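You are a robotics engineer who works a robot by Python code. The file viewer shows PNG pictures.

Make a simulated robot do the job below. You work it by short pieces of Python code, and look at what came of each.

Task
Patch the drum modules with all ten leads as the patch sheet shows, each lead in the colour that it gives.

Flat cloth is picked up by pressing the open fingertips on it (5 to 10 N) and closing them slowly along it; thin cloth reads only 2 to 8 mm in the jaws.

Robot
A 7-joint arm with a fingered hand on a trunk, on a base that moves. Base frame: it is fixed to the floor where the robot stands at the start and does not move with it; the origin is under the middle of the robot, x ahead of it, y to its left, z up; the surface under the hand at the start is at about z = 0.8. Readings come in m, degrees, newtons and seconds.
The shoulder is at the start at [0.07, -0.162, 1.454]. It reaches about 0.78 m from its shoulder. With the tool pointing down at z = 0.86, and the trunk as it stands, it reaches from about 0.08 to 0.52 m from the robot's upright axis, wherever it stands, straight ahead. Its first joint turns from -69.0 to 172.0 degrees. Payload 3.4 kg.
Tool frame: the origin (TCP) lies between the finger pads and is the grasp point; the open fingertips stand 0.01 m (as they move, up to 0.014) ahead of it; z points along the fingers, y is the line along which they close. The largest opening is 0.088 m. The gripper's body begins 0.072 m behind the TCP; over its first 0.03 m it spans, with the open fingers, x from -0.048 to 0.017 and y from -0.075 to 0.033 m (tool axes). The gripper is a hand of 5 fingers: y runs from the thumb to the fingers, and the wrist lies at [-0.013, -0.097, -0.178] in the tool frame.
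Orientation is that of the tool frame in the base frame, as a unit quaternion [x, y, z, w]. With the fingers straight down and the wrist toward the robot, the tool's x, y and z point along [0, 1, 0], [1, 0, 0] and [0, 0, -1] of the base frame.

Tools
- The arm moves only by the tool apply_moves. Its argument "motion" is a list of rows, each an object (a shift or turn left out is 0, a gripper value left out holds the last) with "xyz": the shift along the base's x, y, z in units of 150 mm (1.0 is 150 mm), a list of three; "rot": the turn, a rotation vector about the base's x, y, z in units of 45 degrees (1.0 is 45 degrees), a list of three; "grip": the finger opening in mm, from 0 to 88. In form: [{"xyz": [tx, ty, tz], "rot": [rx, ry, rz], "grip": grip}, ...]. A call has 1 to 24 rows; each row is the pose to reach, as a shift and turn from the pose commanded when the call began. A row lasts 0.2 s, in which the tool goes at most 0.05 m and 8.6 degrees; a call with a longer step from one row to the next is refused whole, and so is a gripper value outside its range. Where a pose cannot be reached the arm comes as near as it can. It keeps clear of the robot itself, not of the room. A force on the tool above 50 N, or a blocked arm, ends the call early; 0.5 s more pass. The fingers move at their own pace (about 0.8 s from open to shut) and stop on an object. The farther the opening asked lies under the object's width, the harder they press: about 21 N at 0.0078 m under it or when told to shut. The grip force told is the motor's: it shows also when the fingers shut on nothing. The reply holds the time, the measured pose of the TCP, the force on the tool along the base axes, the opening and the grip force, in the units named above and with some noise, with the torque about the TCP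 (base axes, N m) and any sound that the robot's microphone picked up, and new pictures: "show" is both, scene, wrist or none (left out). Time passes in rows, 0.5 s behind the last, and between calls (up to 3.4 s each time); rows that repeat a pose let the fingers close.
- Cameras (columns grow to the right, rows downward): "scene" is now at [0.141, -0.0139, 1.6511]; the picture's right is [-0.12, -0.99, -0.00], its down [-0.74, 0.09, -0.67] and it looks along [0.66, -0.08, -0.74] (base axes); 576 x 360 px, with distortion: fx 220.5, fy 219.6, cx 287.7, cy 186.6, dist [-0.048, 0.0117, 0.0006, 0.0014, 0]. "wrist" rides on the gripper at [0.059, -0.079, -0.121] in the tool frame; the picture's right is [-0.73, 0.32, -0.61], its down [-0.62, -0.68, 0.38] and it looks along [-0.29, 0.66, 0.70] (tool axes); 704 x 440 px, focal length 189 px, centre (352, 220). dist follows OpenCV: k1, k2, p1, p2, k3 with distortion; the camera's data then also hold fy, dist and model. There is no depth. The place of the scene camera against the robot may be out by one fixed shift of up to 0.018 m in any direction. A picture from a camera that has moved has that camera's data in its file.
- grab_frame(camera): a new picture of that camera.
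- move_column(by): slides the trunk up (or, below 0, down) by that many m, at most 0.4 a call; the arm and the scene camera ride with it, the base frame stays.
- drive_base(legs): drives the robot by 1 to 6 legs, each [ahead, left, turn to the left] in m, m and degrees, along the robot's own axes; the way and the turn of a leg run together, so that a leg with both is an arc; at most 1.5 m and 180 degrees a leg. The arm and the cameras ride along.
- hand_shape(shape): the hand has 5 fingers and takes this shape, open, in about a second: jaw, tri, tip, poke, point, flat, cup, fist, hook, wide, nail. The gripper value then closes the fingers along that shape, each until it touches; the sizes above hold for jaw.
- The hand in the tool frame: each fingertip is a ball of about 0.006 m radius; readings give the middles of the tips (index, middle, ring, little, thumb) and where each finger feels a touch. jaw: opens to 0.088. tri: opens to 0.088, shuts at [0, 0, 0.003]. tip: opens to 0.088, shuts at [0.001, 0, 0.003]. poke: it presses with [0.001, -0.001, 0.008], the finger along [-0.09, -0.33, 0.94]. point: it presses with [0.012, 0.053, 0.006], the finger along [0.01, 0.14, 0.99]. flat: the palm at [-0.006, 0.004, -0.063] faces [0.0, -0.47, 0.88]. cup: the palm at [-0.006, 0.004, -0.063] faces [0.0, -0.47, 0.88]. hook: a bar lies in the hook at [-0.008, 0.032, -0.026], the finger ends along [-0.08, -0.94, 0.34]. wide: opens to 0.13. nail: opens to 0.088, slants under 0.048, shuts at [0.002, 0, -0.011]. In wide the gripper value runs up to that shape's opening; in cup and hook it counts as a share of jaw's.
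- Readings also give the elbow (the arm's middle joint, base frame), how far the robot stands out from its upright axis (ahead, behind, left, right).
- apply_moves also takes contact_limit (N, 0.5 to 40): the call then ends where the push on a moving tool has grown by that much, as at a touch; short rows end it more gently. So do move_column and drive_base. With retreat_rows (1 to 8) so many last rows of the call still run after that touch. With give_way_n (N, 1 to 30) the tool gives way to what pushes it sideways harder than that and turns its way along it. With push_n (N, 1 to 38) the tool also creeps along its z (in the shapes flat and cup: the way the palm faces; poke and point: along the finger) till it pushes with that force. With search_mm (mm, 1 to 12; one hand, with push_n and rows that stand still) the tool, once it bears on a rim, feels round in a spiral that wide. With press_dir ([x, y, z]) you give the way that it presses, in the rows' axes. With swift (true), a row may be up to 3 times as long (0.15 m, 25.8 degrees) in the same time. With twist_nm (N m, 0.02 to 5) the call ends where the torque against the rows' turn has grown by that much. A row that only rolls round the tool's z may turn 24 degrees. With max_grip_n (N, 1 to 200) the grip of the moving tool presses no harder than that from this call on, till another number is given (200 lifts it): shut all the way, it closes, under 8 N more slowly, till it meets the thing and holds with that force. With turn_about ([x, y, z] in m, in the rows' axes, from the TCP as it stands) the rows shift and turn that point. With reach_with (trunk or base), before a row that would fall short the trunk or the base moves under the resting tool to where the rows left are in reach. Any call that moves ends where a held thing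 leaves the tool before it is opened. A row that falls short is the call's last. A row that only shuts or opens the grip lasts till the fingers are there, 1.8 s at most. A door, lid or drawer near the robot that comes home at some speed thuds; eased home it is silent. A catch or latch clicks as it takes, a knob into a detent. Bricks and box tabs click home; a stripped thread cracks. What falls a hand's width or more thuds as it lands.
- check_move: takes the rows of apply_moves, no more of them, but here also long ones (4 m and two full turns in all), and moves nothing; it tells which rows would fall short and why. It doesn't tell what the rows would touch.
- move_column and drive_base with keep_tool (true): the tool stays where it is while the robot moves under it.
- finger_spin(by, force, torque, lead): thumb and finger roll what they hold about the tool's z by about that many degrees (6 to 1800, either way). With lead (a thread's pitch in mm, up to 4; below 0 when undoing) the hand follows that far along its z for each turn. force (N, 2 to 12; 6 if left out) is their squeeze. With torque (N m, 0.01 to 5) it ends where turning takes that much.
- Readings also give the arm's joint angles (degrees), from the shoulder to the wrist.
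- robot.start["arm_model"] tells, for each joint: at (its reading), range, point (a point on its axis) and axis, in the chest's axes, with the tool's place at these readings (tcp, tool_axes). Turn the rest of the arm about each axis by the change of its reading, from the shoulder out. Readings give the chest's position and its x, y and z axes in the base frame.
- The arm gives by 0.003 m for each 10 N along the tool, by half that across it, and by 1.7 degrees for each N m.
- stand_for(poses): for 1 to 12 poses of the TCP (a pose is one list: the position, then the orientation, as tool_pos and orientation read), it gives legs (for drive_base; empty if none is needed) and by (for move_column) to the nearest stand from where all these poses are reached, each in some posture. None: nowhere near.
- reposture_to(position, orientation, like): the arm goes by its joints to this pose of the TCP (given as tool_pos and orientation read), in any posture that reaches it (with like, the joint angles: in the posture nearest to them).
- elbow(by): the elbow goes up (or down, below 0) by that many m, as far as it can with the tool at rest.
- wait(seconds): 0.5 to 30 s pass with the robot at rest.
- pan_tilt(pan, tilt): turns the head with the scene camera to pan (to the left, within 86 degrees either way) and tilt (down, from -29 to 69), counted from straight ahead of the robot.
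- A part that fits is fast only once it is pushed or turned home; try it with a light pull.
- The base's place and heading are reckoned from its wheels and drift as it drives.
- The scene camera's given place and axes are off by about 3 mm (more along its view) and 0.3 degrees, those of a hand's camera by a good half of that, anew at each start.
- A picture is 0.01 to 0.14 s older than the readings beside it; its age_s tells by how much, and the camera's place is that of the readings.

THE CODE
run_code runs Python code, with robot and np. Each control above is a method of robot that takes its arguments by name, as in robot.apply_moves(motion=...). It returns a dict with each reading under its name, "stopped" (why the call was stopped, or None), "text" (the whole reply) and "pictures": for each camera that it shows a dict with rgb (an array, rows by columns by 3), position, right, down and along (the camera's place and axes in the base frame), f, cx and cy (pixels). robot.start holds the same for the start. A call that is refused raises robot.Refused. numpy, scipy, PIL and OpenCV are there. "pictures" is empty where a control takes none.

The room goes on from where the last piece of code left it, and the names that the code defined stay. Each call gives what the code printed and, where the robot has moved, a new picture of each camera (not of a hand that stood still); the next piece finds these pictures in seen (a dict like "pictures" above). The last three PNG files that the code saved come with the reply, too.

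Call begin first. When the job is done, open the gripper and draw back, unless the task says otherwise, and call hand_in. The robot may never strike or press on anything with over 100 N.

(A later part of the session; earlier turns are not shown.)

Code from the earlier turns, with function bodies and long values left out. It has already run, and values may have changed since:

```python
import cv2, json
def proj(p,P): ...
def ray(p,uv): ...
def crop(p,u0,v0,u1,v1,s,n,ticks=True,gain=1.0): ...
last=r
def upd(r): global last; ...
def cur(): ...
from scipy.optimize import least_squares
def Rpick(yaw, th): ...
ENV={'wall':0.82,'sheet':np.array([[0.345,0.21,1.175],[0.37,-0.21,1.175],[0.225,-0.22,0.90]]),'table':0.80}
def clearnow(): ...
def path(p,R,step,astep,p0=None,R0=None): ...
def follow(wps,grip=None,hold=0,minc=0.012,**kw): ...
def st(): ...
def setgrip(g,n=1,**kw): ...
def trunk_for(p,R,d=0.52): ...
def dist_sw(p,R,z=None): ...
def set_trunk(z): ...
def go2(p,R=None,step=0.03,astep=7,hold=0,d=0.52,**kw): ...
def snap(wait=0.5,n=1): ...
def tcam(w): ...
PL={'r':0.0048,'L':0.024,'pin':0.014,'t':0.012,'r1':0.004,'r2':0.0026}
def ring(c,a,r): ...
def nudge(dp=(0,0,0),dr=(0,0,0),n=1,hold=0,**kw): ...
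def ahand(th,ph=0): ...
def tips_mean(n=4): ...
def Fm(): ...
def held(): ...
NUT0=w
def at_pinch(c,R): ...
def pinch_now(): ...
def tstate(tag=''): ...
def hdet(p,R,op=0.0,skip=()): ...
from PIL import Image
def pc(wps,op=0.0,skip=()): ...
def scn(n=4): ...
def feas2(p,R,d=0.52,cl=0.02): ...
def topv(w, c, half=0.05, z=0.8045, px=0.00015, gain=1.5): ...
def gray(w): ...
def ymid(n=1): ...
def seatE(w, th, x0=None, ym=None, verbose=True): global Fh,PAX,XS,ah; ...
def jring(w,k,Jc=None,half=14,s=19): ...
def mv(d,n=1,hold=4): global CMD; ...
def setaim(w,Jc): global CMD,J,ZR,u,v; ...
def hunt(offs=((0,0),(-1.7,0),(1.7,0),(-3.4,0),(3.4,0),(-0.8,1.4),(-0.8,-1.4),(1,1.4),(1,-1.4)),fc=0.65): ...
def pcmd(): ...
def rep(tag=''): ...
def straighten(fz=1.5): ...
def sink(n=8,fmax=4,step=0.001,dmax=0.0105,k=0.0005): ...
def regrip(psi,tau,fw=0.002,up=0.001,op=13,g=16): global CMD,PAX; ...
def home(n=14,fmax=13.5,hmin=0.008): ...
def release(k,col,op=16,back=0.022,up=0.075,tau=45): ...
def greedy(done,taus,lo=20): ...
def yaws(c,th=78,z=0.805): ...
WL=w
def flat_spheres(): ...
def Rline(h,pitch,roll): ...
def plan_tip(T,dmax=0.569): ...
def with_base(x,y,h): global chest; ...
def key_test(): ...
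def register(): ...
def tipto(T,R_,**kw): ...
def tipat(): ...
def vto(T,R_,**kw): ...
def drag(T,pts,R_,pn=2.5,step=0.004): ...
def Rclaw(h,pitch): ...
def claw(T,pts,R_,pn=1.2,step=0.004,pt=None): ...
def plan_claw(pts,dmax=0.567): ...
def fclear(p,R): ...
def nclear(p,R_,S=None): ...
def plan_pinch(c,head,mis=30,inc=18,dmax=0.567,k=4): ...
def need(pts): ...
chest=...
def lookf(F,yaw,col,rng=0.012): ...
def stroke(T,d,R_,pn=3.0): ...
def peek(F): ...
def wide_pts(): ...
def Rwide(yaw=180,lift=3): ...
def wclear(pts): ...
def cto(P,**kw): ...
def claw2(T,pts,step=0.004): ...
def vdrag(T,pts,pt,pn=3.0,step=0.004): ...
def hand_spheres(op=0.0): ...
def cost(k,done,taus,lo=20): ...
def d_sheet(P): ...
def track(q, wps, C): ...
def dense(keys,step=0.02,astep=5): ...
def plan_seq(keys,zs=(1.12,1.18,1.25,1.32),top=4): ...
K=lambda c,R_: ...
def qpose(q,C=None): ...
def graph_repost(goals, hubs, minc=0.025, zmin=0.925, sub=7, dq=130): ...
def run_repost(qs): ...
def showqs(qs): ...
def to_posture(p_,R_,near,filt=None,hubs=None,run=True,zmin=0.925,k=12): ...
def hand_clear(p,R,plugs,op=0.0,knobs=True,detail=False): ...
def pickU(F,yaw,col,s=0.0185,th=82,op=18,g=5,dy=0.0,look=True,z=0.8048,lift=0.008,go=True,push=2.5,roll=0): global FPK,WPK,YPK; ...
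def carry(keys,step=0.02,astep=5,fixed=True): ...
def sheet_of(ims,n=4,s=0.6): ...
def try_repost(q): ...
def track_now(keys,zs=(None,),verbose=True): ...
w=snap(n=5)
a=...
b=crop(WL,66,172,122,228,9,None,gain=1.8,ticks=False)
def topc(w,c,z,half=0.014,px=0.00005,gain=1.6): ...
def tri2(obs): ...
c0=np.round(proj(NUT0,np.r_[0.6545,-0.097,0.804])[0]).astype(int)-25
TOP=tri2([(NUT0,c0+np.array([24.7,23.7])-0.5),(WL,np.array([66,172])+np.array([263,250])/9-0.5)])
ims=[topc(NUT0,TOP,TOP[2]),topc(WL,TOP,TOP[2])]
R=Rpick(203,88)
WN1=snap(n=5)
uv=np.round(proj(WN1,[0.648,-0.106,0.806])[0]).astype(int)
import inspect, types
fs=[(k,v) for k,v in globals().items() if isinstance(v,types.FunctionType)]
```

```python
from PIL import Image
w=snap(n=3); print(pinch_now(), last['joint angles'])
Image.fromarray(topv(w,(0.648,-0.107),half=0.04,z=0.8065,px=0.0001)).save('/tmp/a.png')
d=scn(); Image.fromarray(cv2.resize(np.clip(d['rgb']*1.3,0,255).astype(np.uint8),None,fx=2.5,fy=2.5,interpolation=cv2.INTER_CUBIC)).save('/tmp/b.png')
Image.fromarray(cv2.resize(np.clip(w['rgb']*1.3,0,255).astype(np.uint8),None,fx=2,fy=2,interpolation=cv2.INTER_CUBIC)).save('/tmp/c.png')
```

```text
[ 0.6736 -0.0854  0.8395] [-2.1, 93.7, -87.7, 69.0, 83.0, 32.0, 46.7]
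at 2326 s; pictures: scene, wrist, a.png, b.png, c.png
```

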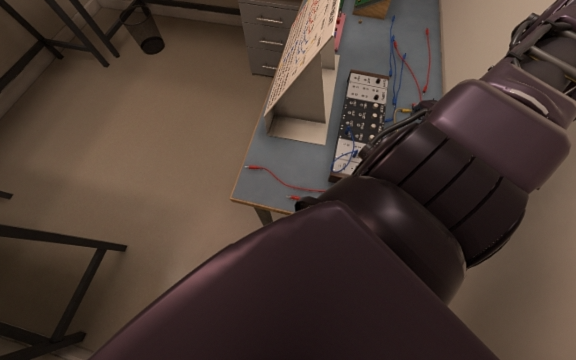

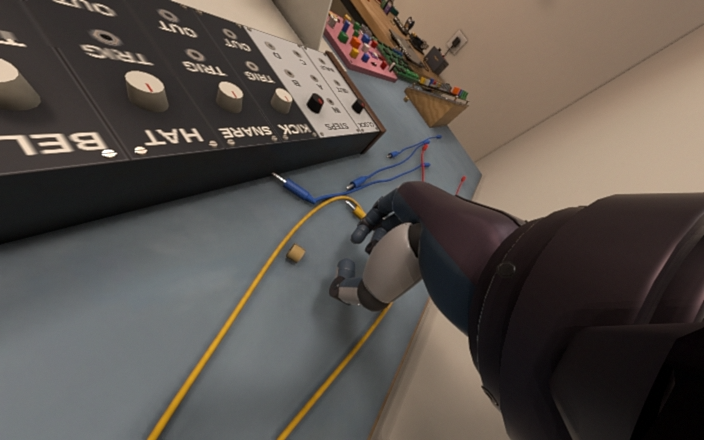

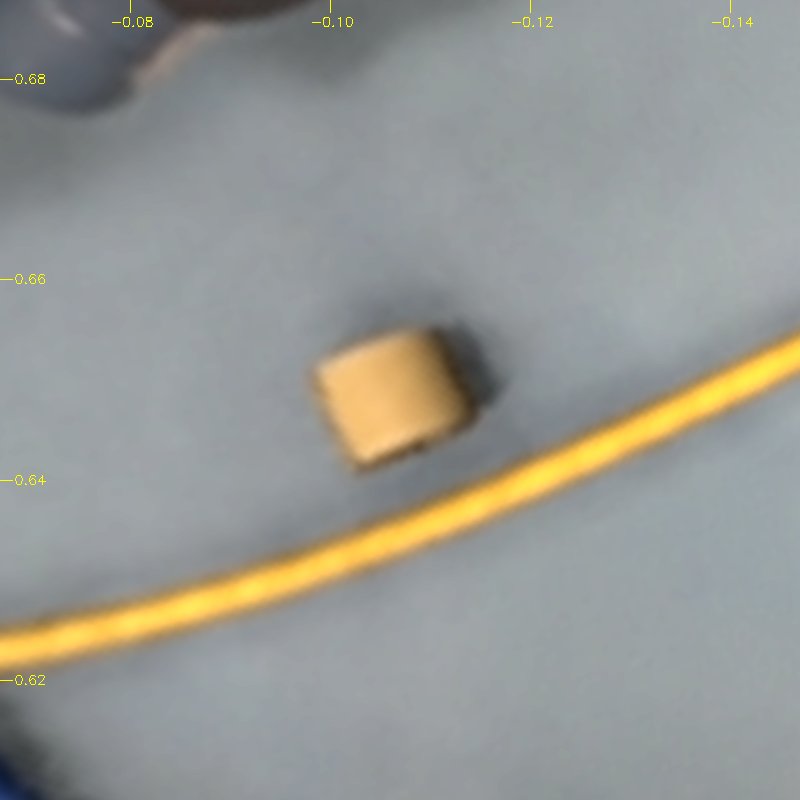

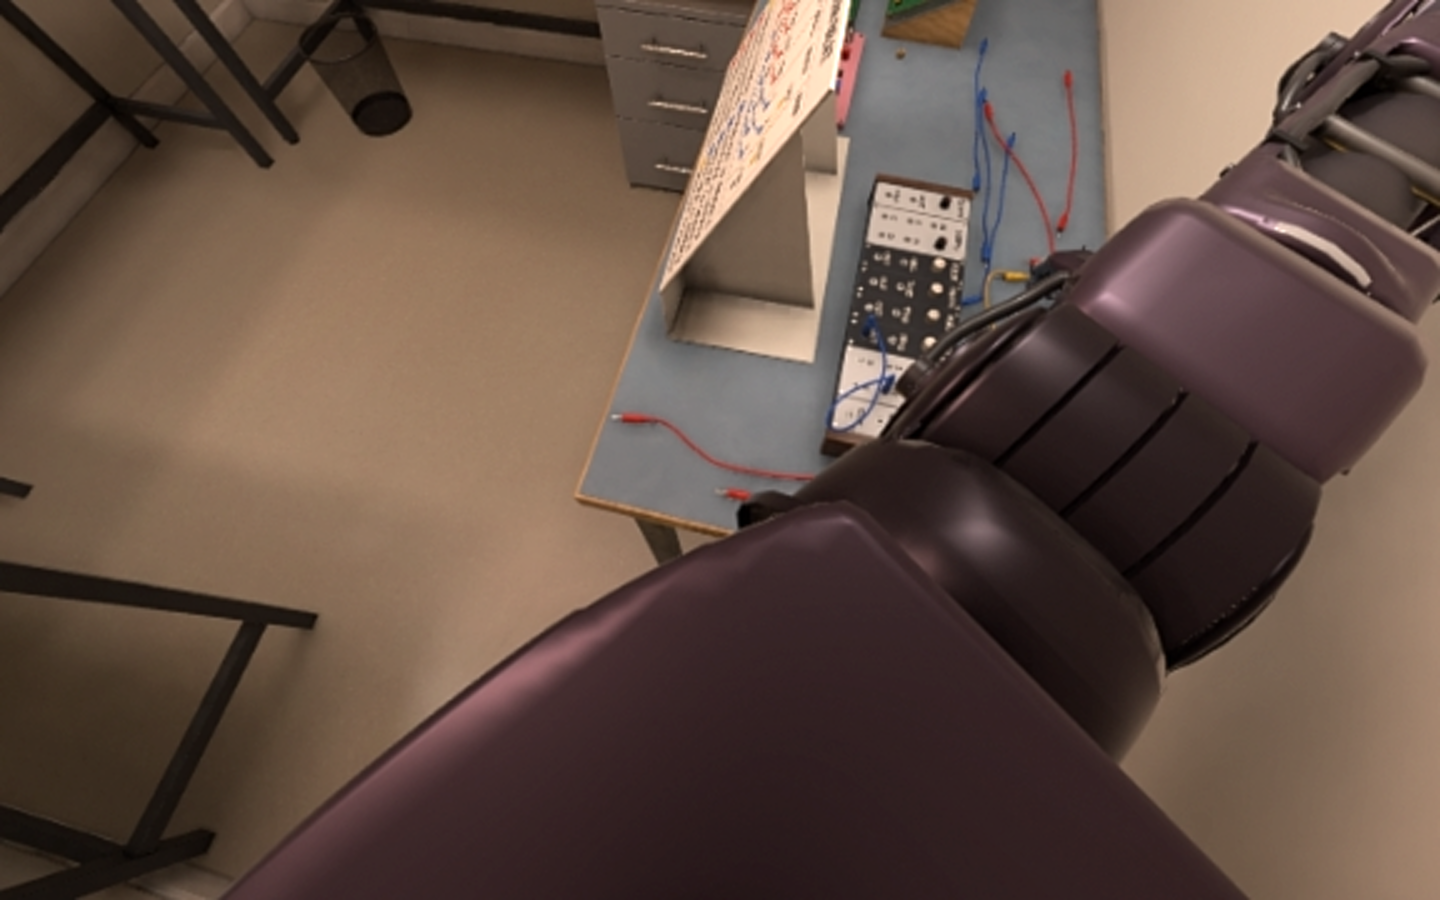

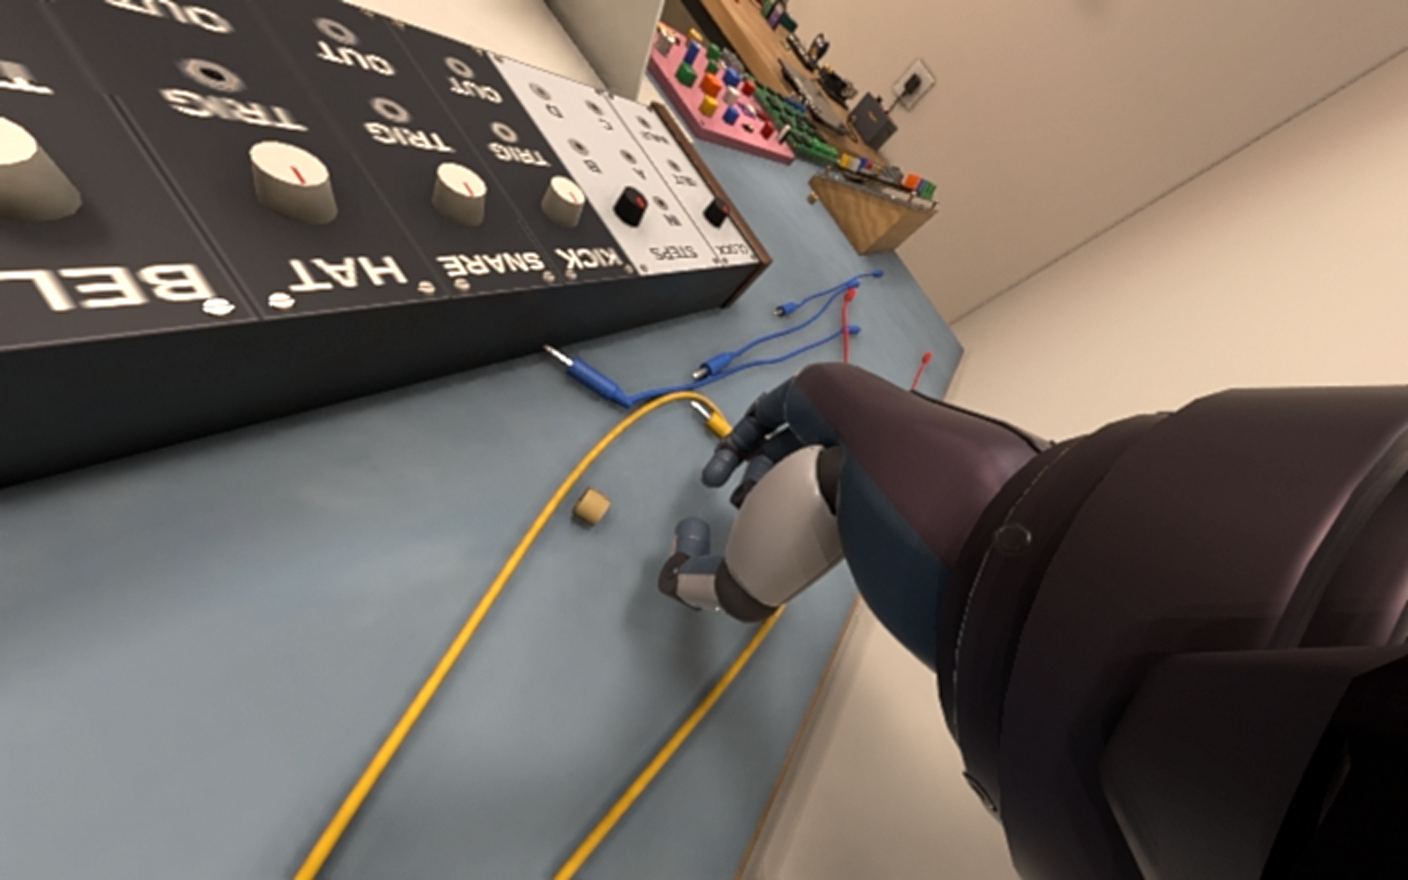

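```python
CN=np.array([0.648,-0.1063,0.8065]); NUT=np.array([0.0,0.9])
for th in (88,100,110,115,120,125,130):
    R_=Rpick(204,th); p=at_pinch(CN,R_); d=hdet(p,R_,0.012)
    print(th,{k:round(v*1000) for k,v in d.items()}, 'dsw %.3f'%dist_sw(p,R_), feas2(p,R_))
for th in (45,50,55,60):
    R_=Rpick(204,th); p=at_pinch((0.3,-0.33,0.808),R_); d=hdet(p,R_,0.005); print(th,{k:round(v*1000) for k,v in d.items()})
print(ENV, PL, np.round(hand_spheres(0.012)*1000).astype(int).tolist())
```

```text
88 {'BO': 153, 'M2': 129, 'knob': 77, 'case': 46, 'sheet': 236, 'wall': 39, 'nut': 1143, 'tips': 56, 'table': 0} dsw 0.496 100
100 {'BO': 130, 'M2': 102, 'knob': 65, 'case': 39, 'sheet': 219, 'wall': 71, 'nut': 1142, 'tips': 55, 'table': 0} dsw 0.471 92
110 {'BO': 114, 'M2': 81, 'knob': 43, 'case': 31, 'sheet': 207, 'wall': 98, 'nut': 1142, 'tips': 55, 'table': 0} dsw 0.455 92
115 {'BO': 107, 'M2': 73, 'knob': 32, 'case': 26, 'sheet': 202, 'wall': 111, 'nut': 1142, 'tips': 55, 'table': 0} dsw 0.449 91
120 {'BO': 101, 'M2': 65, 'knob': 21, 'case': 15, 'sheet': 197, 'wall': 123, 'nut': 1142, 'tips': 55, 'table': 0} dsw 0.445 79
125 {'BO': 96, 'M2': 58, 'knob': 12, 'case': 5, 'sheet': 193, 'wall': 128, 'nut': 1141, 'tips': 55, 'table': 0} dsw 0.442 75
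130 {'BO': 93, 'M2': 53, 'knob': 6, 'case': -6, 'sheet': 184, 'wall': 128, 'nut': 1141, 'tips': 55, 'table': 0} dsw 0.440 90
45 {'BO': 121, 'M2': 63, 'knob': 61, 'case': 9, 'sheet': 85, 'wall': 289, 'nut': 1215, 'tips': 130, 'table': -5}
50 {'BO': 126, 'M2': 73, 'knob': 75, 'case': 19, 'sheet': 84, 'wall': 298, 'nut': 1216, 'tips': 130, 'table': -1}
55 {'BO': 132, 'M2': 85, 'knob': 90, 'case': 29, 'sheet': 84, 'wall': 307, 'nut': 1216, 'tips': 130, 'table': 2}
60 {'BO': 136, 'M2': 97, 'knob': 104, 'case': 40, 'sheet': 84, 'wall': 318, 'nut': 1216, 'tips': 130, 'table': 2}
{'wall': 0.795, 'sheet': array([[ 0.345,  0.21 ,  1.16 ],
       [ 0.37 , -0.22 ,  1.16 ],
       [ 0.215, -0.225,  0.89 ]]), 'table': 0.8, 'boxes': [], 'floor': 0.81} {'r': 0.0048, 'L': 0.024, 'pin': 0.014, 't': 0.012, 'r1': 0.004, 'r2': 0.0026} [[3, 16, -10, 6], [4, 22, -12, 6], [5, 28, -14, 6], [5, 28, -14, 6], [6, 31, -19, 6], [7, 33, -25, 6], [8, 36, -30, 6], [8, 36, -30, 6], [9, 34, -35, 7], [9, 32, -39, 7], [10, 30, -44, 7], [10, 28, -48, 7], [11, 26, -53, 8], [11, 24, -57, 8], [12, 22, -62, 8], [2, -25, -11, 6], [2, -32, -13, 6], [2, -40, -15, 6], [2, -40, -15, 6], [2, -41, -20, 7], [2, -42, -24, 7], [2, -43, -29, 7], [2, -44, -34, 8], [2, -45, -38, 8], [2, -46, -43, 8], [2, -46, -43, 8], [3, -44, -47, 8], [5, -41, -51, 9], [6, -39, -55, 9], [8, -37, -58, 10], [9, -35, -62, 10], [11, -32, -66, 11], [12, -30, -70, 11], [12, -30, -70, 11], [11, -32, -75, 12], [10, -35, -80, 12], [9, -38, -85, 13], [8, -40, -90, 14], [-8, -3, -40, 6], [-8, 2, -35, 6], [-8, 6, -30, 6], [-8, 6, -30, 6], [-8, 11, -31, 6], [-8, 16, -32, 7], [-7, 21, -33, 7], [-7, 26, -34, 7], [-21, -6, -46, 6], [-21, -2, -41, 6], [-22, 1, -37, 6], [-22, 5, -32, 6], [-22, 5, -32, 6], [-22, 10, -33, 6], [-22, 16, -34, 7], [-22, 21, -35,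 7], [-22, 26, -36, 7], [-31, -7, -52, 6], [-32, -4, -48, 6], [-34, 0, -44, 6], [-35, 3, -40, 6], [-35, 3, -40, 6], [-36, 9, -41, 6], [-37, 14, -41, 7], [-38, 20, -42, 7], [-38, 20, -42, 7], [-38, 19, -47, 7], [-38, 17, -51, 8], [-38, 16, -56, 8], [-38, 15, -61, 8], [-38, 13, -65, 9], [-38, 12, -70, 9], [-38, 12, -70, 9], [-38, 8, -73, 9], [-38, 5, -75, 10], [-37, 1, -78, 10], [-37, -3, -80, 10], [-37, -7, -82, 10], [-37, -10, -85, 11], [-37, -14, -88, 11], [-36, -18, -90, 11], [-36, -21, -92, 12], [-36, -25, -95, 12], [-36, -29, -98, 12], [-35, -33, -100, 12], [-35, -36, -102, 13], [-35, -40, -105, 13], [12, 22, -62, 8], [11, 18, -65, 9], [11, 14, -69, 9], [10, 10, -72, 10], [10, 7, -75, 11], [9, 3, -78, 12], [9, -1, -82, 12], [8, -5, -85, 13], [8, -5, -85, 13], [7, -9, -88, 14], [6, -13, -91, 15], [5, -17, -93, 15], [4, -21, -96, 16], [4, -24, -99, 17], [3, -28, -102, 18], [2, -32, -104, 18], [1, -36, -107, 19], [0, -40, -110, 20], [25, -70, -135, 6], [29, -72, -135, 6], [33, -73, -134, 6], [37, -75, -134, 6], [41, -77, -133, 6], [46, -78, -133, 6], [50, -80, -133, 6], [54, -82, -132, 6], [58, -84, -132, 6], [62, -85, -131, 6], [66, -87, -131, 6], [64, -88, -130, 19], [-13, -60, -128, 40], [-13, -97, -178, 50]]
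at 2326 s; pictures: none, as the robot has not moved
```

```python
for g in (10,14,18,24):
    setgrip(g,n=4); T=np.array(tips_mean(3)); print(g,'w %.1f'%(last['grip_width']*1000),np.round(T[[0,4]]*1000,1).tolist(),'gap %.1f'%(np.linalg.norm(T[0]-T[4])*1000-12),'mid',np.round((T[0]+T[4])*500,1))
print(np.round(cur()[1].inv().apply(pinch_now()-cur()[0])*1000,1))
```

```text
Traceback (most recent call last):
  File "code301", line 2, in <module>
    setgrip(g,n=4); T=np.array(tips_mean(3)); print(g,'w %.1f'%(last['grip_width']*1000),np.round(T[[0,4]]*1000,1).tolist(),'gap %.1f'%(np.linalg.norm(T[0]-T[4])*1000-12),'mid',np.round((T[0]+T[4])*500,1))
                                                                                                  ~^^^^^^^
IndexError: index 4 is out of bounds for axis 0 with size 2
at 2329 s; pictures: scene, wrist
```

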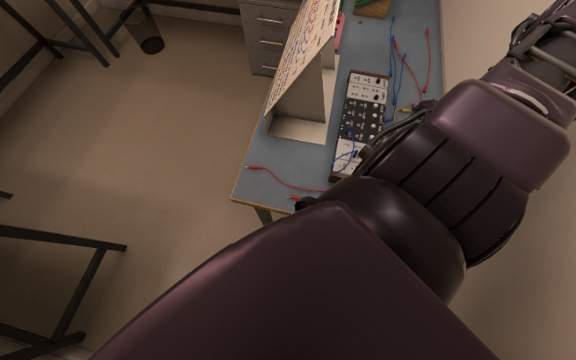

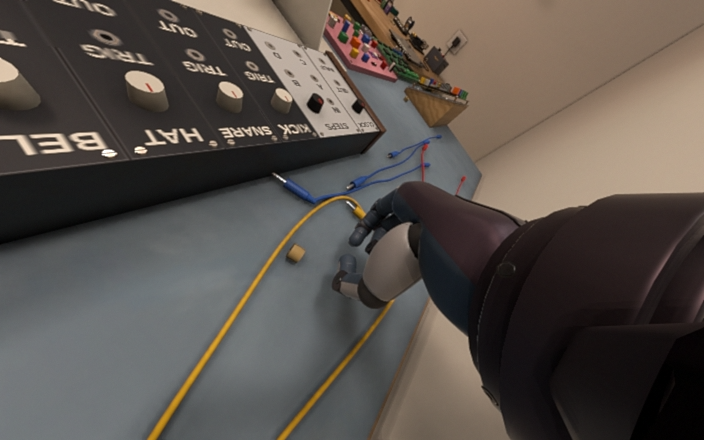

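```python
for g in (10,14,18,24):
    setgrip(g,n=4); T=np.array(tips_mean(3)); print(g,'w %.1f'%(last['grip_width']*1000),np.round(T*1000,1).tolist(),'gap %.1f'%(np.linalg.norm(T[0]-T[1])*1000-12),'mid',np.round((T[0]+T[1])*500,1))
print(np.round(cur()[1].inv().apply(pinch_now()-cur()[0])*1000,1)); print(last['text'])
```

```text
10 w 9.8 [[2.7, 11.0, -10.5], [2.0, -10.3, -11.4]] gap 9.3 mid [  2.3   0.4 -11. ]
14 w 12.6 [[3.6, 12.8, -10.2], [2.1, -13.2, -11.8]] gap 14.1 mid [  2.8  -0.2 -11. ]
18 w 17.4 [[2.8, 15.3, -10.7], [2.2, -15.4, -10.4]] gap 18.7 mid [  2.5  -0.1 -10.6]
24 w 22.8 [[2.4, 17.4, -10.2], [2.0, -17.7, -10.7]] gap 23.1 mid [  2.2  -0.2 -10.5]
[  2.5  -3.  -10.5]
clock: 2340.0
tool_pos: [0.6743, -0.0818, 0.8288]
orientation: [-0.202, 0.979, -0.002, -0.019]
force: [0.0, -0.5, 0.5]
mean force: [-0.31, 0.06, 0.06]
wrist_torque: [0.01, -0.03, -0.02]
grip_width: 0.0228
grasp_force: 0.1
shape: nail
fingertips: [[0.0024, 0.0174, -0.0102], [-0.0072, -0.0029, -0.0401], [-0.0208, -0.0056, -0.046], [-0.0306, -0.0071, -0.0516], [0.002, -0.0177, -0.0107]]
joint angles: [-2.1, 93.7, -87.7, 69.0, 83.0, 32.0, 46.7]
elbow: [0.6521, -0.2764, 1.234]
trunk travel left (down, up): [-0.727, 0.213]
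robot x, y, heading: [0.44, -0.704, 144.9]
stands out: [0.261, 0.261, 0.261, 0.702]
chest position: [0.4406, -0.702, 1.2411]
chest axes: [[-0.8202, 0.572, 0.0005], [-0.572, -0.8202, 0.0029], [0.0021, 0.0021, 1.0]]
head pan, tilt: [-40.9, 68.7]
at 2340 s; pictures: scene, wrist
```

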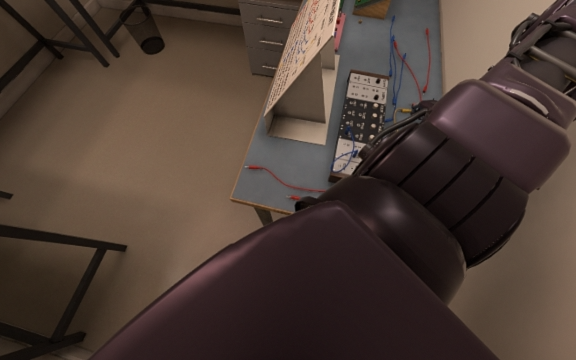

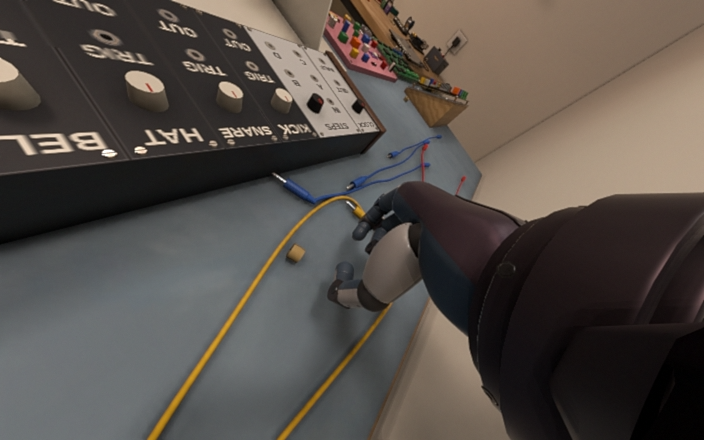

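```python
PN=np.array([0.0024,0,-0.0107]); WA=snap(n=2)
Rn_=Rpick(204,116); atn=lambda c,R_:np.array(c,float)-R_.apply(PN)
keys=[(atn(CN+[0.008,0.004,0.03],Rn_),Rn_)]
print(pc(keys,0.012)); track_now(keys+[(atn(CN,Rn_),Rn_)])
follow(path(*keys[0],0.015,5),hold=2); WB=snap(n=3); print(last['joint angles'],clearnow())
Image.fromarray(np.hstack([topc(WA,CN,0.8065,half=0.018,px=0.00006),topc(WB,CN,0.8065,half=0.018,px=0.00006)])).save('/tmp/a.png')
```

```text
[(0.0253, 'wall')]
  z None n 9/9 margin 3@8 clear 0.016@0 [  1.  91. -81.  89. 161.  38. -52.]
[-5.1, 97.1, -76.4, 93.7, 160.6, 37.7, -49.3] 0.08910000000000001
at 2343 s; pictures: scene, wrist, a.png
```

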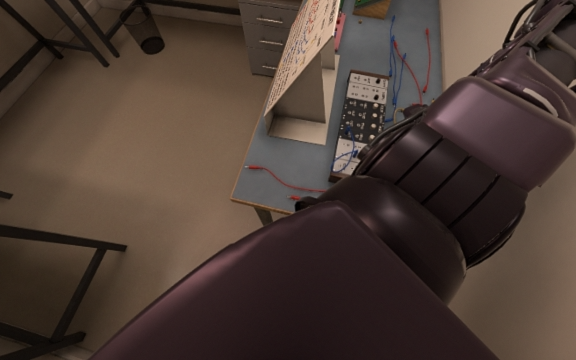

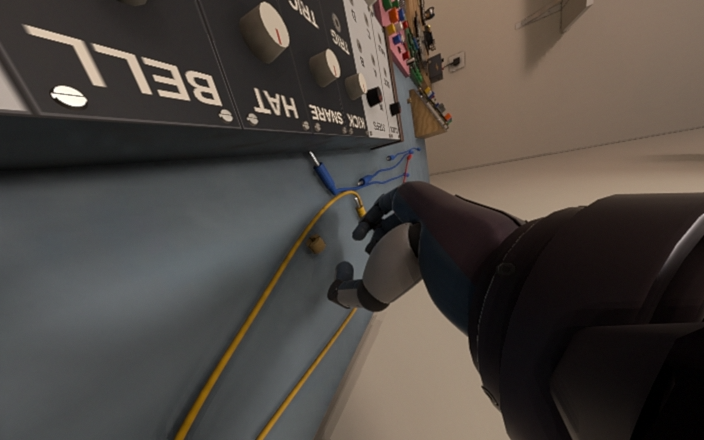

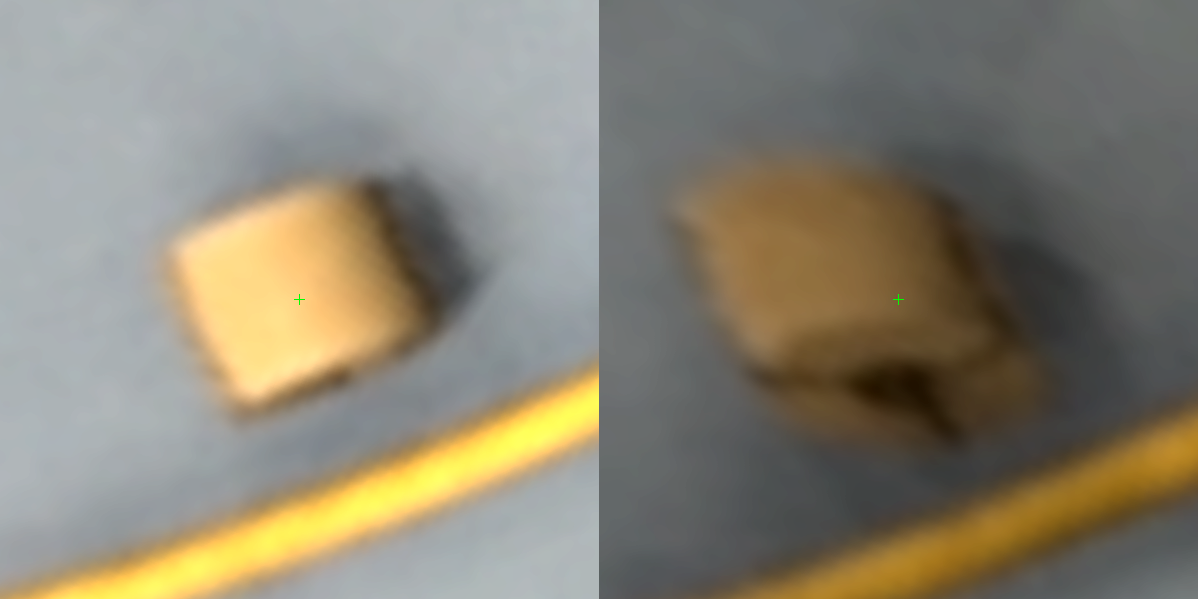

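```python
CN=np.array([0.648,-0.1055,0.8065])
follow(path(atn(CN+[0,0,0.016],Rn_),Rn_,0.008,5),hold=2)
r=nudge([0,0,-0.0145],n=6,hold=2,contact_limit=2.0); print(r['stopped'],Fm(),cur()[0]+cur()[1].apply(PN),last['joint angles'])
w=snap(n=3); c=tcam(w); im=crop(w,300,205,390,300,9,None,gain=2.2,ticks=True)
for P in [PN]+list(np.array(w['tips'])[[0,4]]):
    q=((proj(c,np.array(P))[0]-[300,205])*9).astype(int); cv2.drawMarker(im,tuple(q),(0,255,0),cv2.MARKER_CROSS,14,1)
Image.fromarray(im).save('/tmp/a.png')
```

```text
stopped in row 8: the force on the tool changed by as much as was asked; the commanded pose now lies on the row's line, as far along as the tool got [0.65 0.22 1.38] [ 0.6475 -0.1066  0.8063] [-5.0, 91.6, -75.2, 90.1, 161.5, 38.9, -52.0]
at 2346 s; pictures: scene, wrist, a.png
```

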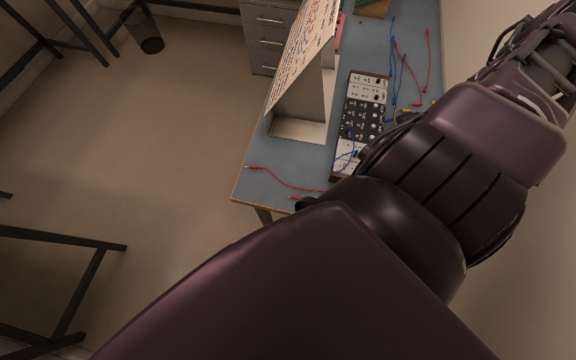

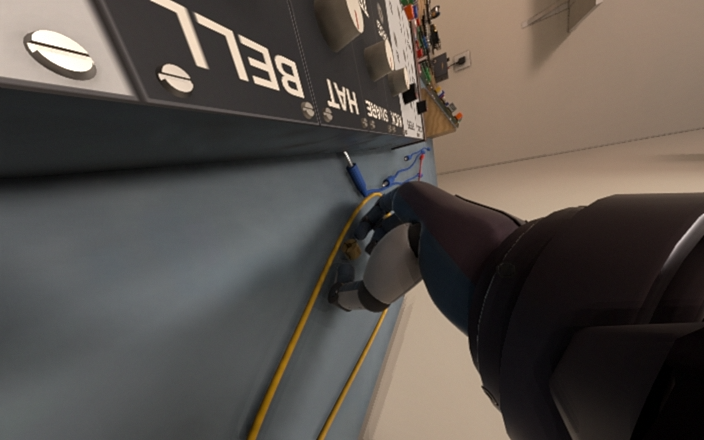

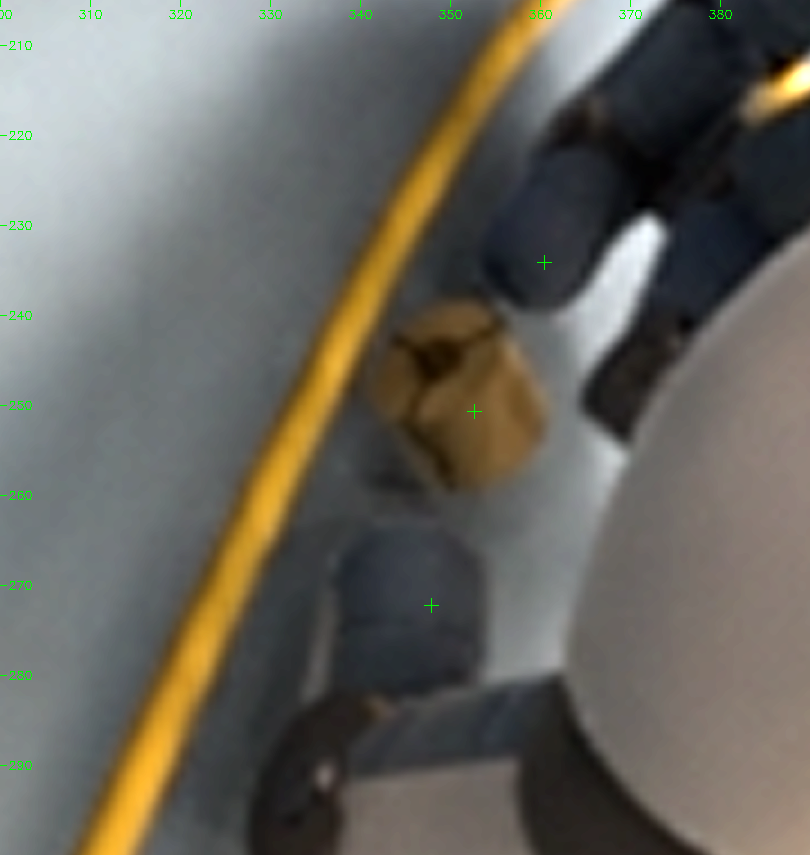

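```python
def ncrop(w,s=9,gain=2.2):
    c=tcam(w); im=crop(w,315,215,385,290,s,None,gain=gain,ticks=True)
    for P in [PN]+list(np.array(w['tips'])[[0,4]]):
        q=((proj(c,np.array(P))[0]-[315,215])*s).astype(int); cv2.drawMarker(im,tuple(q),(0,255,0),cv2.MARKER_CROSS,14,1)
    return im
WN2=w
nudge([0,0,0.0005],hold=1)
upd(robot.apply_moves(motion=[{'grip':0}]*5,max_grip_n=5)); tstate('shut'); w1=snap(n=2)
r=nudge([0,0,0.008],n=3,hold=2); tstate('lift'); w2=snap(n=2)
Image.fromarray(np.hstack([ncrop(w1),ncrop(w2)])).save('/tmp/a.png')
```

```text
shut w 7.8 f 3.3 Fz 0.2 sep 21.6 I[  2.6   7.6 -10.4] T[  2.  -13.9 -11.8] t0[ 0.9 -3.3  1.1] t4[1.1 4.9 1.7]
lift w 6.0 f 5.1 Fz -0.2 sep 20.9 I[  4.2   6.4 -10.2] T[  1.9 -14.3 -11.7] t0[-1.1 -3.6  1.6] t4[1.2 4.  2.8]
at 2351 s; pictures: scene, wrist, a.png
```

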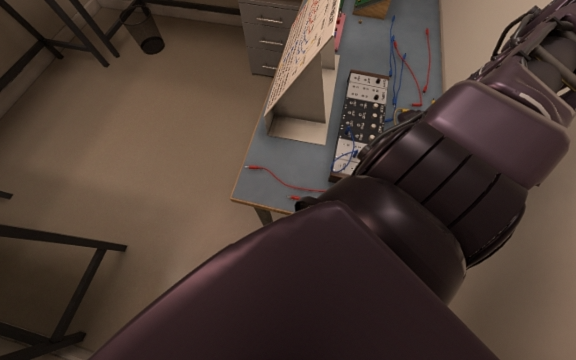

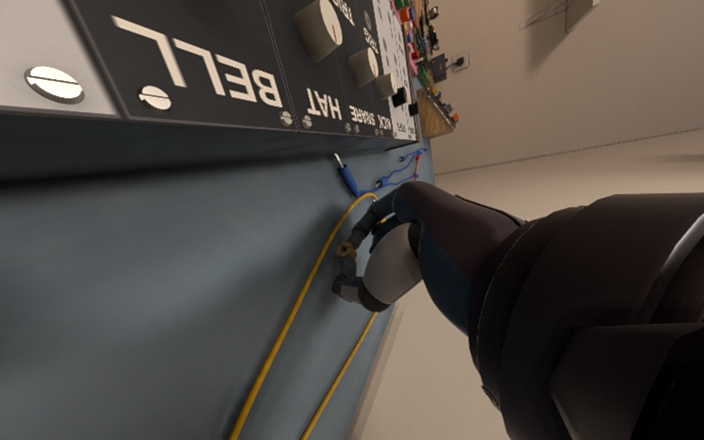

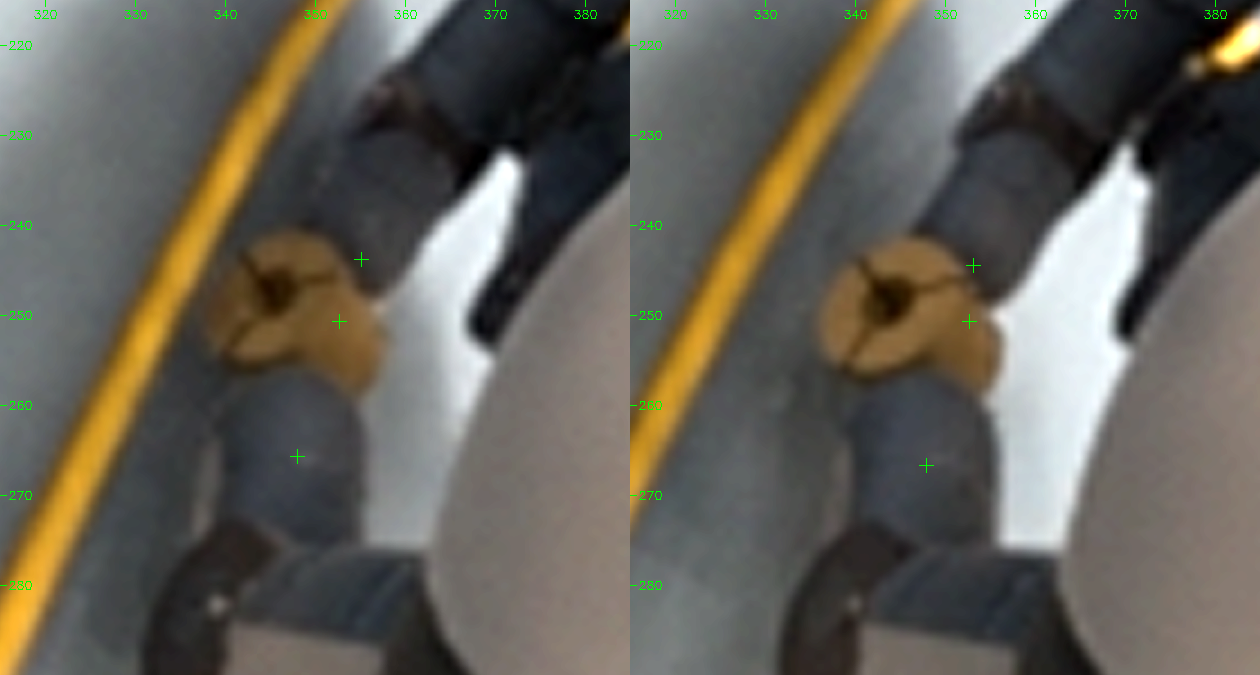

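```python
WN3=w2
for P in ((0.24,-0.275),(0.26,-0.27),(0.25,-0.29),(0.28,-0.26)):
    print(P,'th55',yaws(P,55,0.811),'th90',yaws(P,90,0.808))
print('home',yaws((0.656,-0.1),90,0.808),yaws((0.656,-0.1),100,0.808))
```

```text
(0.24, -0.275) th55 [[105, 180]] th90 [[75, 90], [120, 150]]
(0.26, -0.27) th55 [[120, 195]] th90 [[90, 180]]
(0.25, -0.29) th55 [[105, 195]] th90 [[90, 195], [270, 270]]
(0.28, -0.26) th55 [[105, 225]] th90 [[120, 210]]
home [[30, 210]] [[45, 225]]
at 2351 s; pictures: none, as the robot has not moved
```

```python
PARK=np.array([0.255,-0.28])
PN2=np.array([0.003,-0.004,-0.011]); atn2=lambda c,R_:np.array(c,float)-R_.apply(PN2)
ks=[((0.65,-0.11,0.87),Rpick(204,112)),((0.62,-0.2,0.93),Rpick(195,100)),((0.50,-0.33,0.93),Rpick(185,80)),((0.33,-0.33,0.88),Rpick(180,60)),((*PARK,0.83),Rpick(180,55))]
keys=[(atn2(c,R_),R_) for c,R_ in ks]
print(pc(keys,0.005)); track_now(keys,(None,1.18,1.12,1.3)); print([round(dist_sw(*k),3) for k in keys])
```

```text
[(0.0338, 'case'), (0.0571, 'case'), (0.0523, 'M2'), (0.05, 'case'), (0.0249, 'table')]
  z None n 17/35 margin -99@16 clear -1.000@16 [ 15. 113. -99. 143. 153.  58. -27.]
  z 1.18 n 15/35 margin -99@14 clear -1.000@14 [ 12. 130. -93. 144. 154.  43. -27.]
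  z 1.12 n 14/35 margin -99@13 clear -1.000@13 [ 17. 145. -90. 143. 159.  27. -31.]
  z 1.3 n 3/35 margin -50@2 clear -1.000@2 [-13.  85. -66.  82. 158.  35. -50.]
[np.float64(0.417), np.float64(0.319), np.float64(0.203), np.float64(0.254), np.float64(0.343)]
at 2351 s; pictures: none, as the robot has not moved
```

```python
ims=[]
print([ (round(trunk_for(*k),2),feas2(*k)) for k in keys])
for k in keys[:3]:
    r=go2(*k,step=0.02,astep=5); w=snap(n=1); ims.append(ncrop(w,5)); print(r['stopped'],np.round(cur()[0]-k[0],3),last['joint angles'],'w %.1f'%(last['grip_width']*1000),round(chest()[0][2],2),clearnow())
    if not held() or np.linalg.norm(cur()[0]-k[0])>0.004: break
Image.fromarray(np.hstack(ims)).save('/tmp/a.png')
```

```text
[(1.41, 92), (1.45, 58), (1.45, 30), (1.45, 42), (1.44, 50)]
None [-0.     0.002  0.003] [-5.6, 72.0, -71.2, 63.8, 149.7, 29.1, -44.5] w 5.7 1.41 0.09380000000000005
None [-0.     0.     0.001] [-15.3, 79.3, -70.2, 89.9, 150.1, 44.4, -30.2] w 5.1 1.44 0.07940000000000008
None [0.    0.002 0.002] [-17.5, 69.3, -67.7, 110.1, 147.3, 64.1, -24.1] w 5.1 1.44 0.07819999999999999
at 2363 s; pictures: scene, wrist, a.png
```

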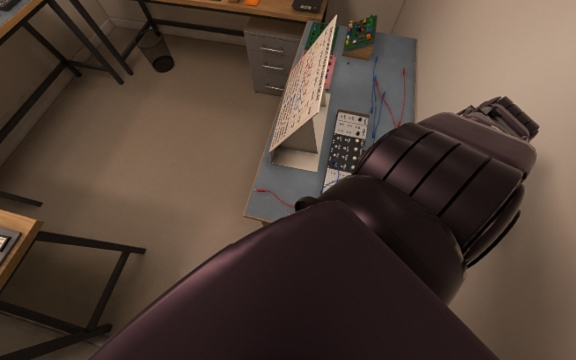

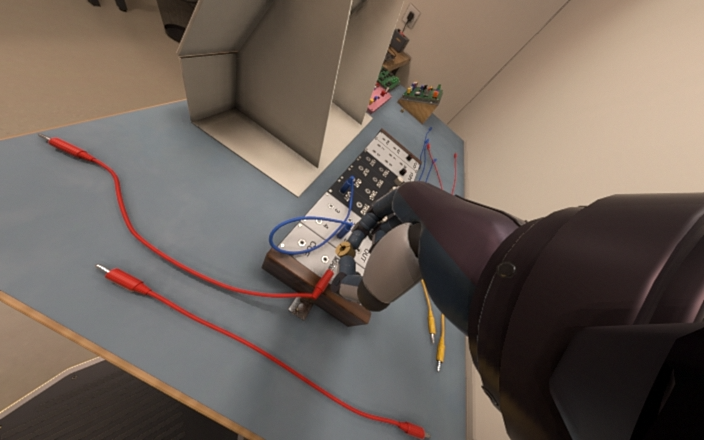

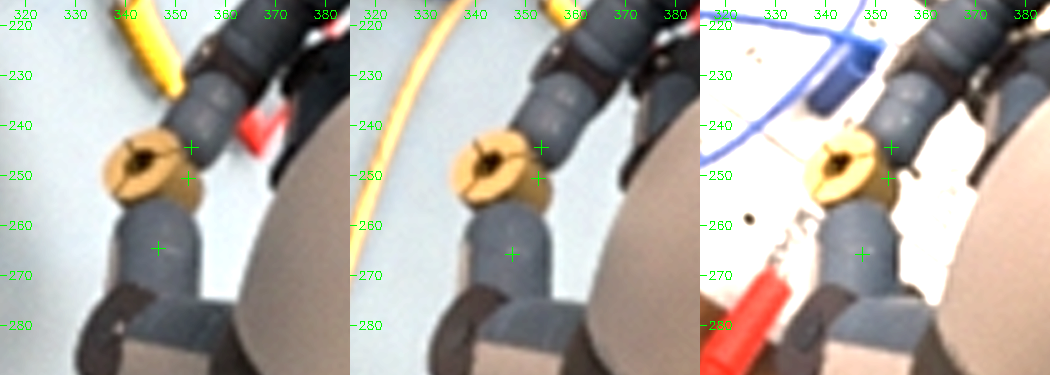

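```python
WX=w
for k in keys[3:]:
    r=go2(*k,step=0.02,astep=5); w=snap(n=2); print(r['stopped'],np.round(cur()[0]-k[0],3),last['joint angles'],'w %.1f'%(last['grip_width']*1000),round(chest()[0][2],2),clearnow())
    if not held() or np.linalg.norm(cur()[0]-k[0])>0.005: break
def cylov(w,C,a,s=14,box=(325,230,371,272),gain=1.6,r=0.0065,h=0.012):
    c=tcam(w); im=crop(w,*box,s,None,gain=gain,ticks=True)
    for e,col in ((0.5,(0,255,0)),(-0.5,(255,0,0))):
        for q in ((proj(c,ring(C+a*h*e,a,r))-box[:2])*s).astype(int): cv2.circle(im,tuple(q),1,col,-1)
        q=((proj(c,C+a*h*e)[0]-box[:2])*s).astype(int); cv2.drawMarker(im,tuple(q),col,cv2.MARKER_CROSS,8,1)
    return im
print(np.round(np.array(w['tips'])[[0,4]]*1000,1))
Image.fromarray(np.hstack([cylov(w,np.array([0.005,-0.004,-0.0115]),ahand(t,0)) for t in (116,135)])).save('/tmp/a.png')
```

```text
None [-0.    -0.001 -0.002] [-3.8, 45.5, -63.8, 89.8, 140.6, 56.1, -18.0] w 5.5 1.45 0.12096219542602635
None [-0.001 -0.     0.001] [8.1, 31.8, -61.7, 59.8, 133.6, 38.0, -9.2] w 5.5 1.45 0.03534650660415961
[[  2.9   5.8  -9.6]
 [  1.4 -13.4 -12.1]]
at 2369 s; pictures: scene, wrist, a.png
```

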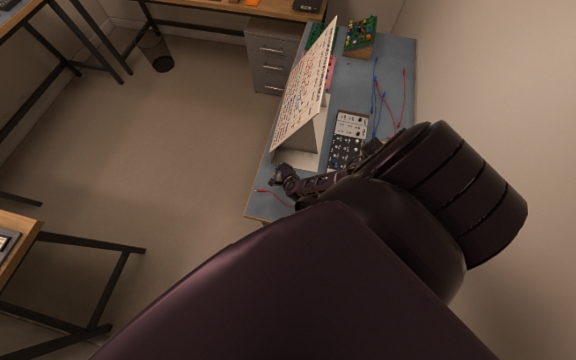

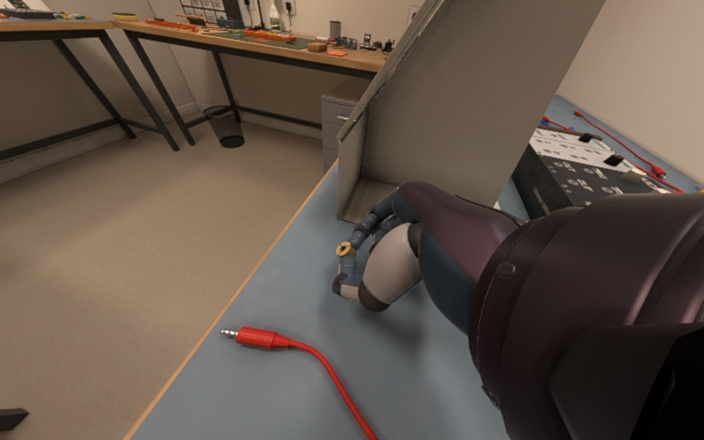

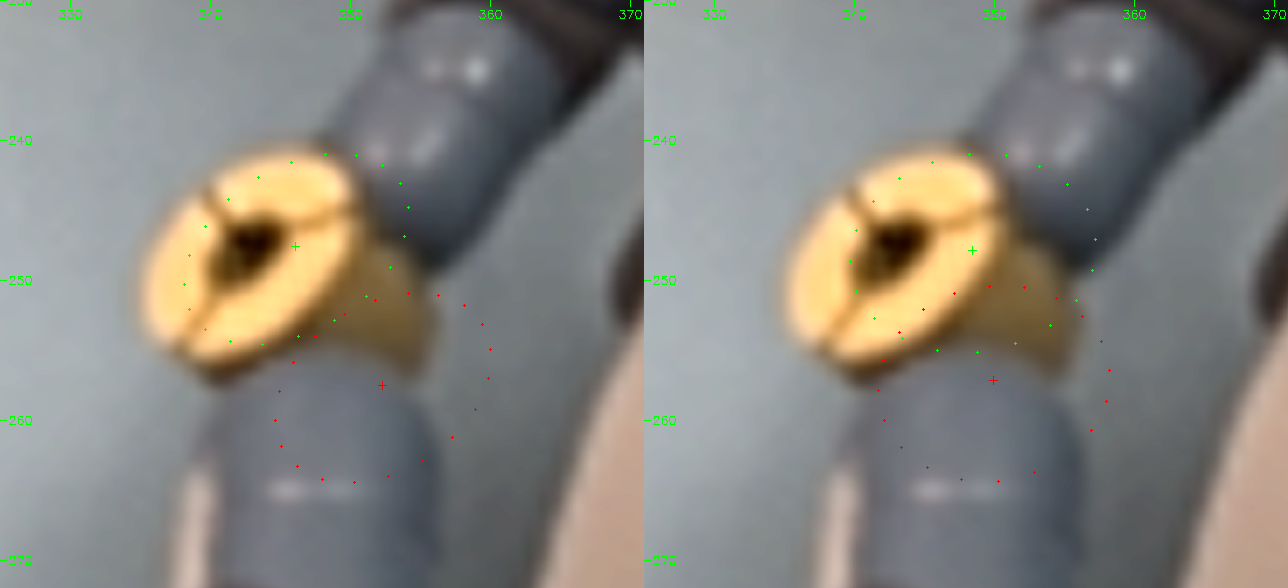

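```python
c=tcam(w); U=np.array([(300,147),(352,180),(358,220),(330,280),(270,335),(200,362),(155,345),(142,295),(165,235),(210,185),(255,155)])/14+[325,230]
def circ(C,a,r,n=360):
    e1=np.cross(a,[0,1,0.]); e1/=np.linalg.norm(e1); e2=np.cross(a,e1); t=np.linspace(0,2*np.pi,n); return C+r*(np.outer(np.cos(t),e1)+np.outer(np.sin(t),e2))
def rs(x):
    a=ahand(x[3],x[4]); V=proj(c,circ(x[:3]/1000,a,x[5]/1000,2000)); return np.r_[np.linalg.norm(U[:,None]-V[None],axis=2).min(1)/0.2,(x[5]-6.5)/0.4,(x[1]+4)/1.5,(x[4])/15]
s=least_squares(rs,[12,-4,-12,116,0,6.5],diff_step=None,x_scale=[1,1,1,10,10,1],method='lm'); x=s.x; print(np.round(x,1),np.round(s.fun,1))
aN=ahand(x[3],x[4]); CNh=x[:3]/1000-aN*0.006; print('centre',np.round(CNh*1000,1),'axis world',np.round(cur()[1].apply(aN),2))
Image.fromarray(cylov(w,CNh,aN,r=x[5]/1000)).save('/tmp/a.png')
```

```text
[ 11.7  -4.5 -11.8 108.1  -4.2   6.9] [ 0.1  0.5  0.7  0.1  0.7  0.3  0.2  0.1  0.2  0.2  0.6  1.  -0.3 -0.3]
centre [  6.1  -4.1 -10. ] axis world [-0.6  -0.07  0.79]
at 2369 s; pictures: a.png
```

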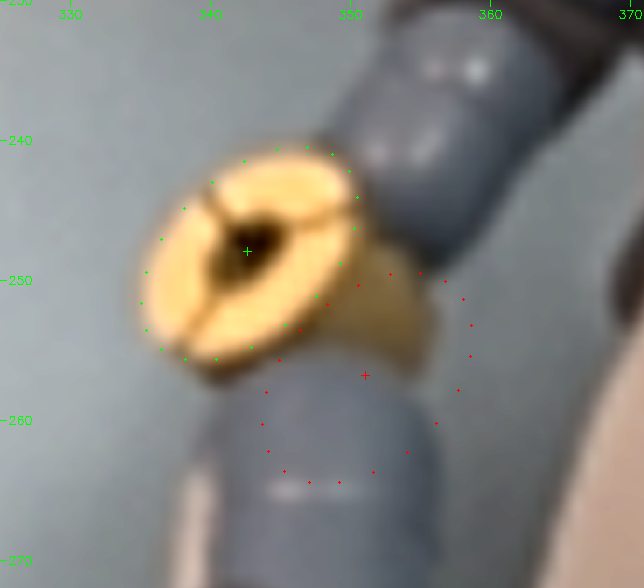

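```python
R_=Rpick(180,48); k=(atn2((*PARK,0.822),R_),R_); print(pc([k],0.005),feas2(*k)); 
follow(path(*k,0.008,3),hold=2); print(np.round(cur()[0]-k[0],4),last['joint angles'])
r=nudge([0,0,-0.018],n=14,contact_limit=1.2); print(r['stopped'],Fm(),cur()[0]+cur()[1].apply(PN2)); w1=snap(n=2)
p_,R_=cur(); print('low rim z',(p_+R_.apply(circ(CNh-aN*0.006,aN,0.0065)))[:,2].min(),'axis',R_.apply(aN))
Image.fromarray(ncrop(w1,10,1.7)).save('/tmp/a.png')
```

```text
[(0.0106, 'table')] 48
[-0.0008  0.0002 -0.0001] [7.8, 28.0, -61.6, 49.4, 113.0, 35.8, 14.1]
stopped in row 10: the force on the tool changed by as much as was asked; the commanded pose now lies on the row's line, as far along as the tool got [-0.1 -1.  -0.6] [ 0.2553 -0.2801  0.8121]
low rim z 0.8049935552373405 axis [-0.4923 -0.0751  0.8672]
at 2373 s; pictures: scene, wrist, a.png
```

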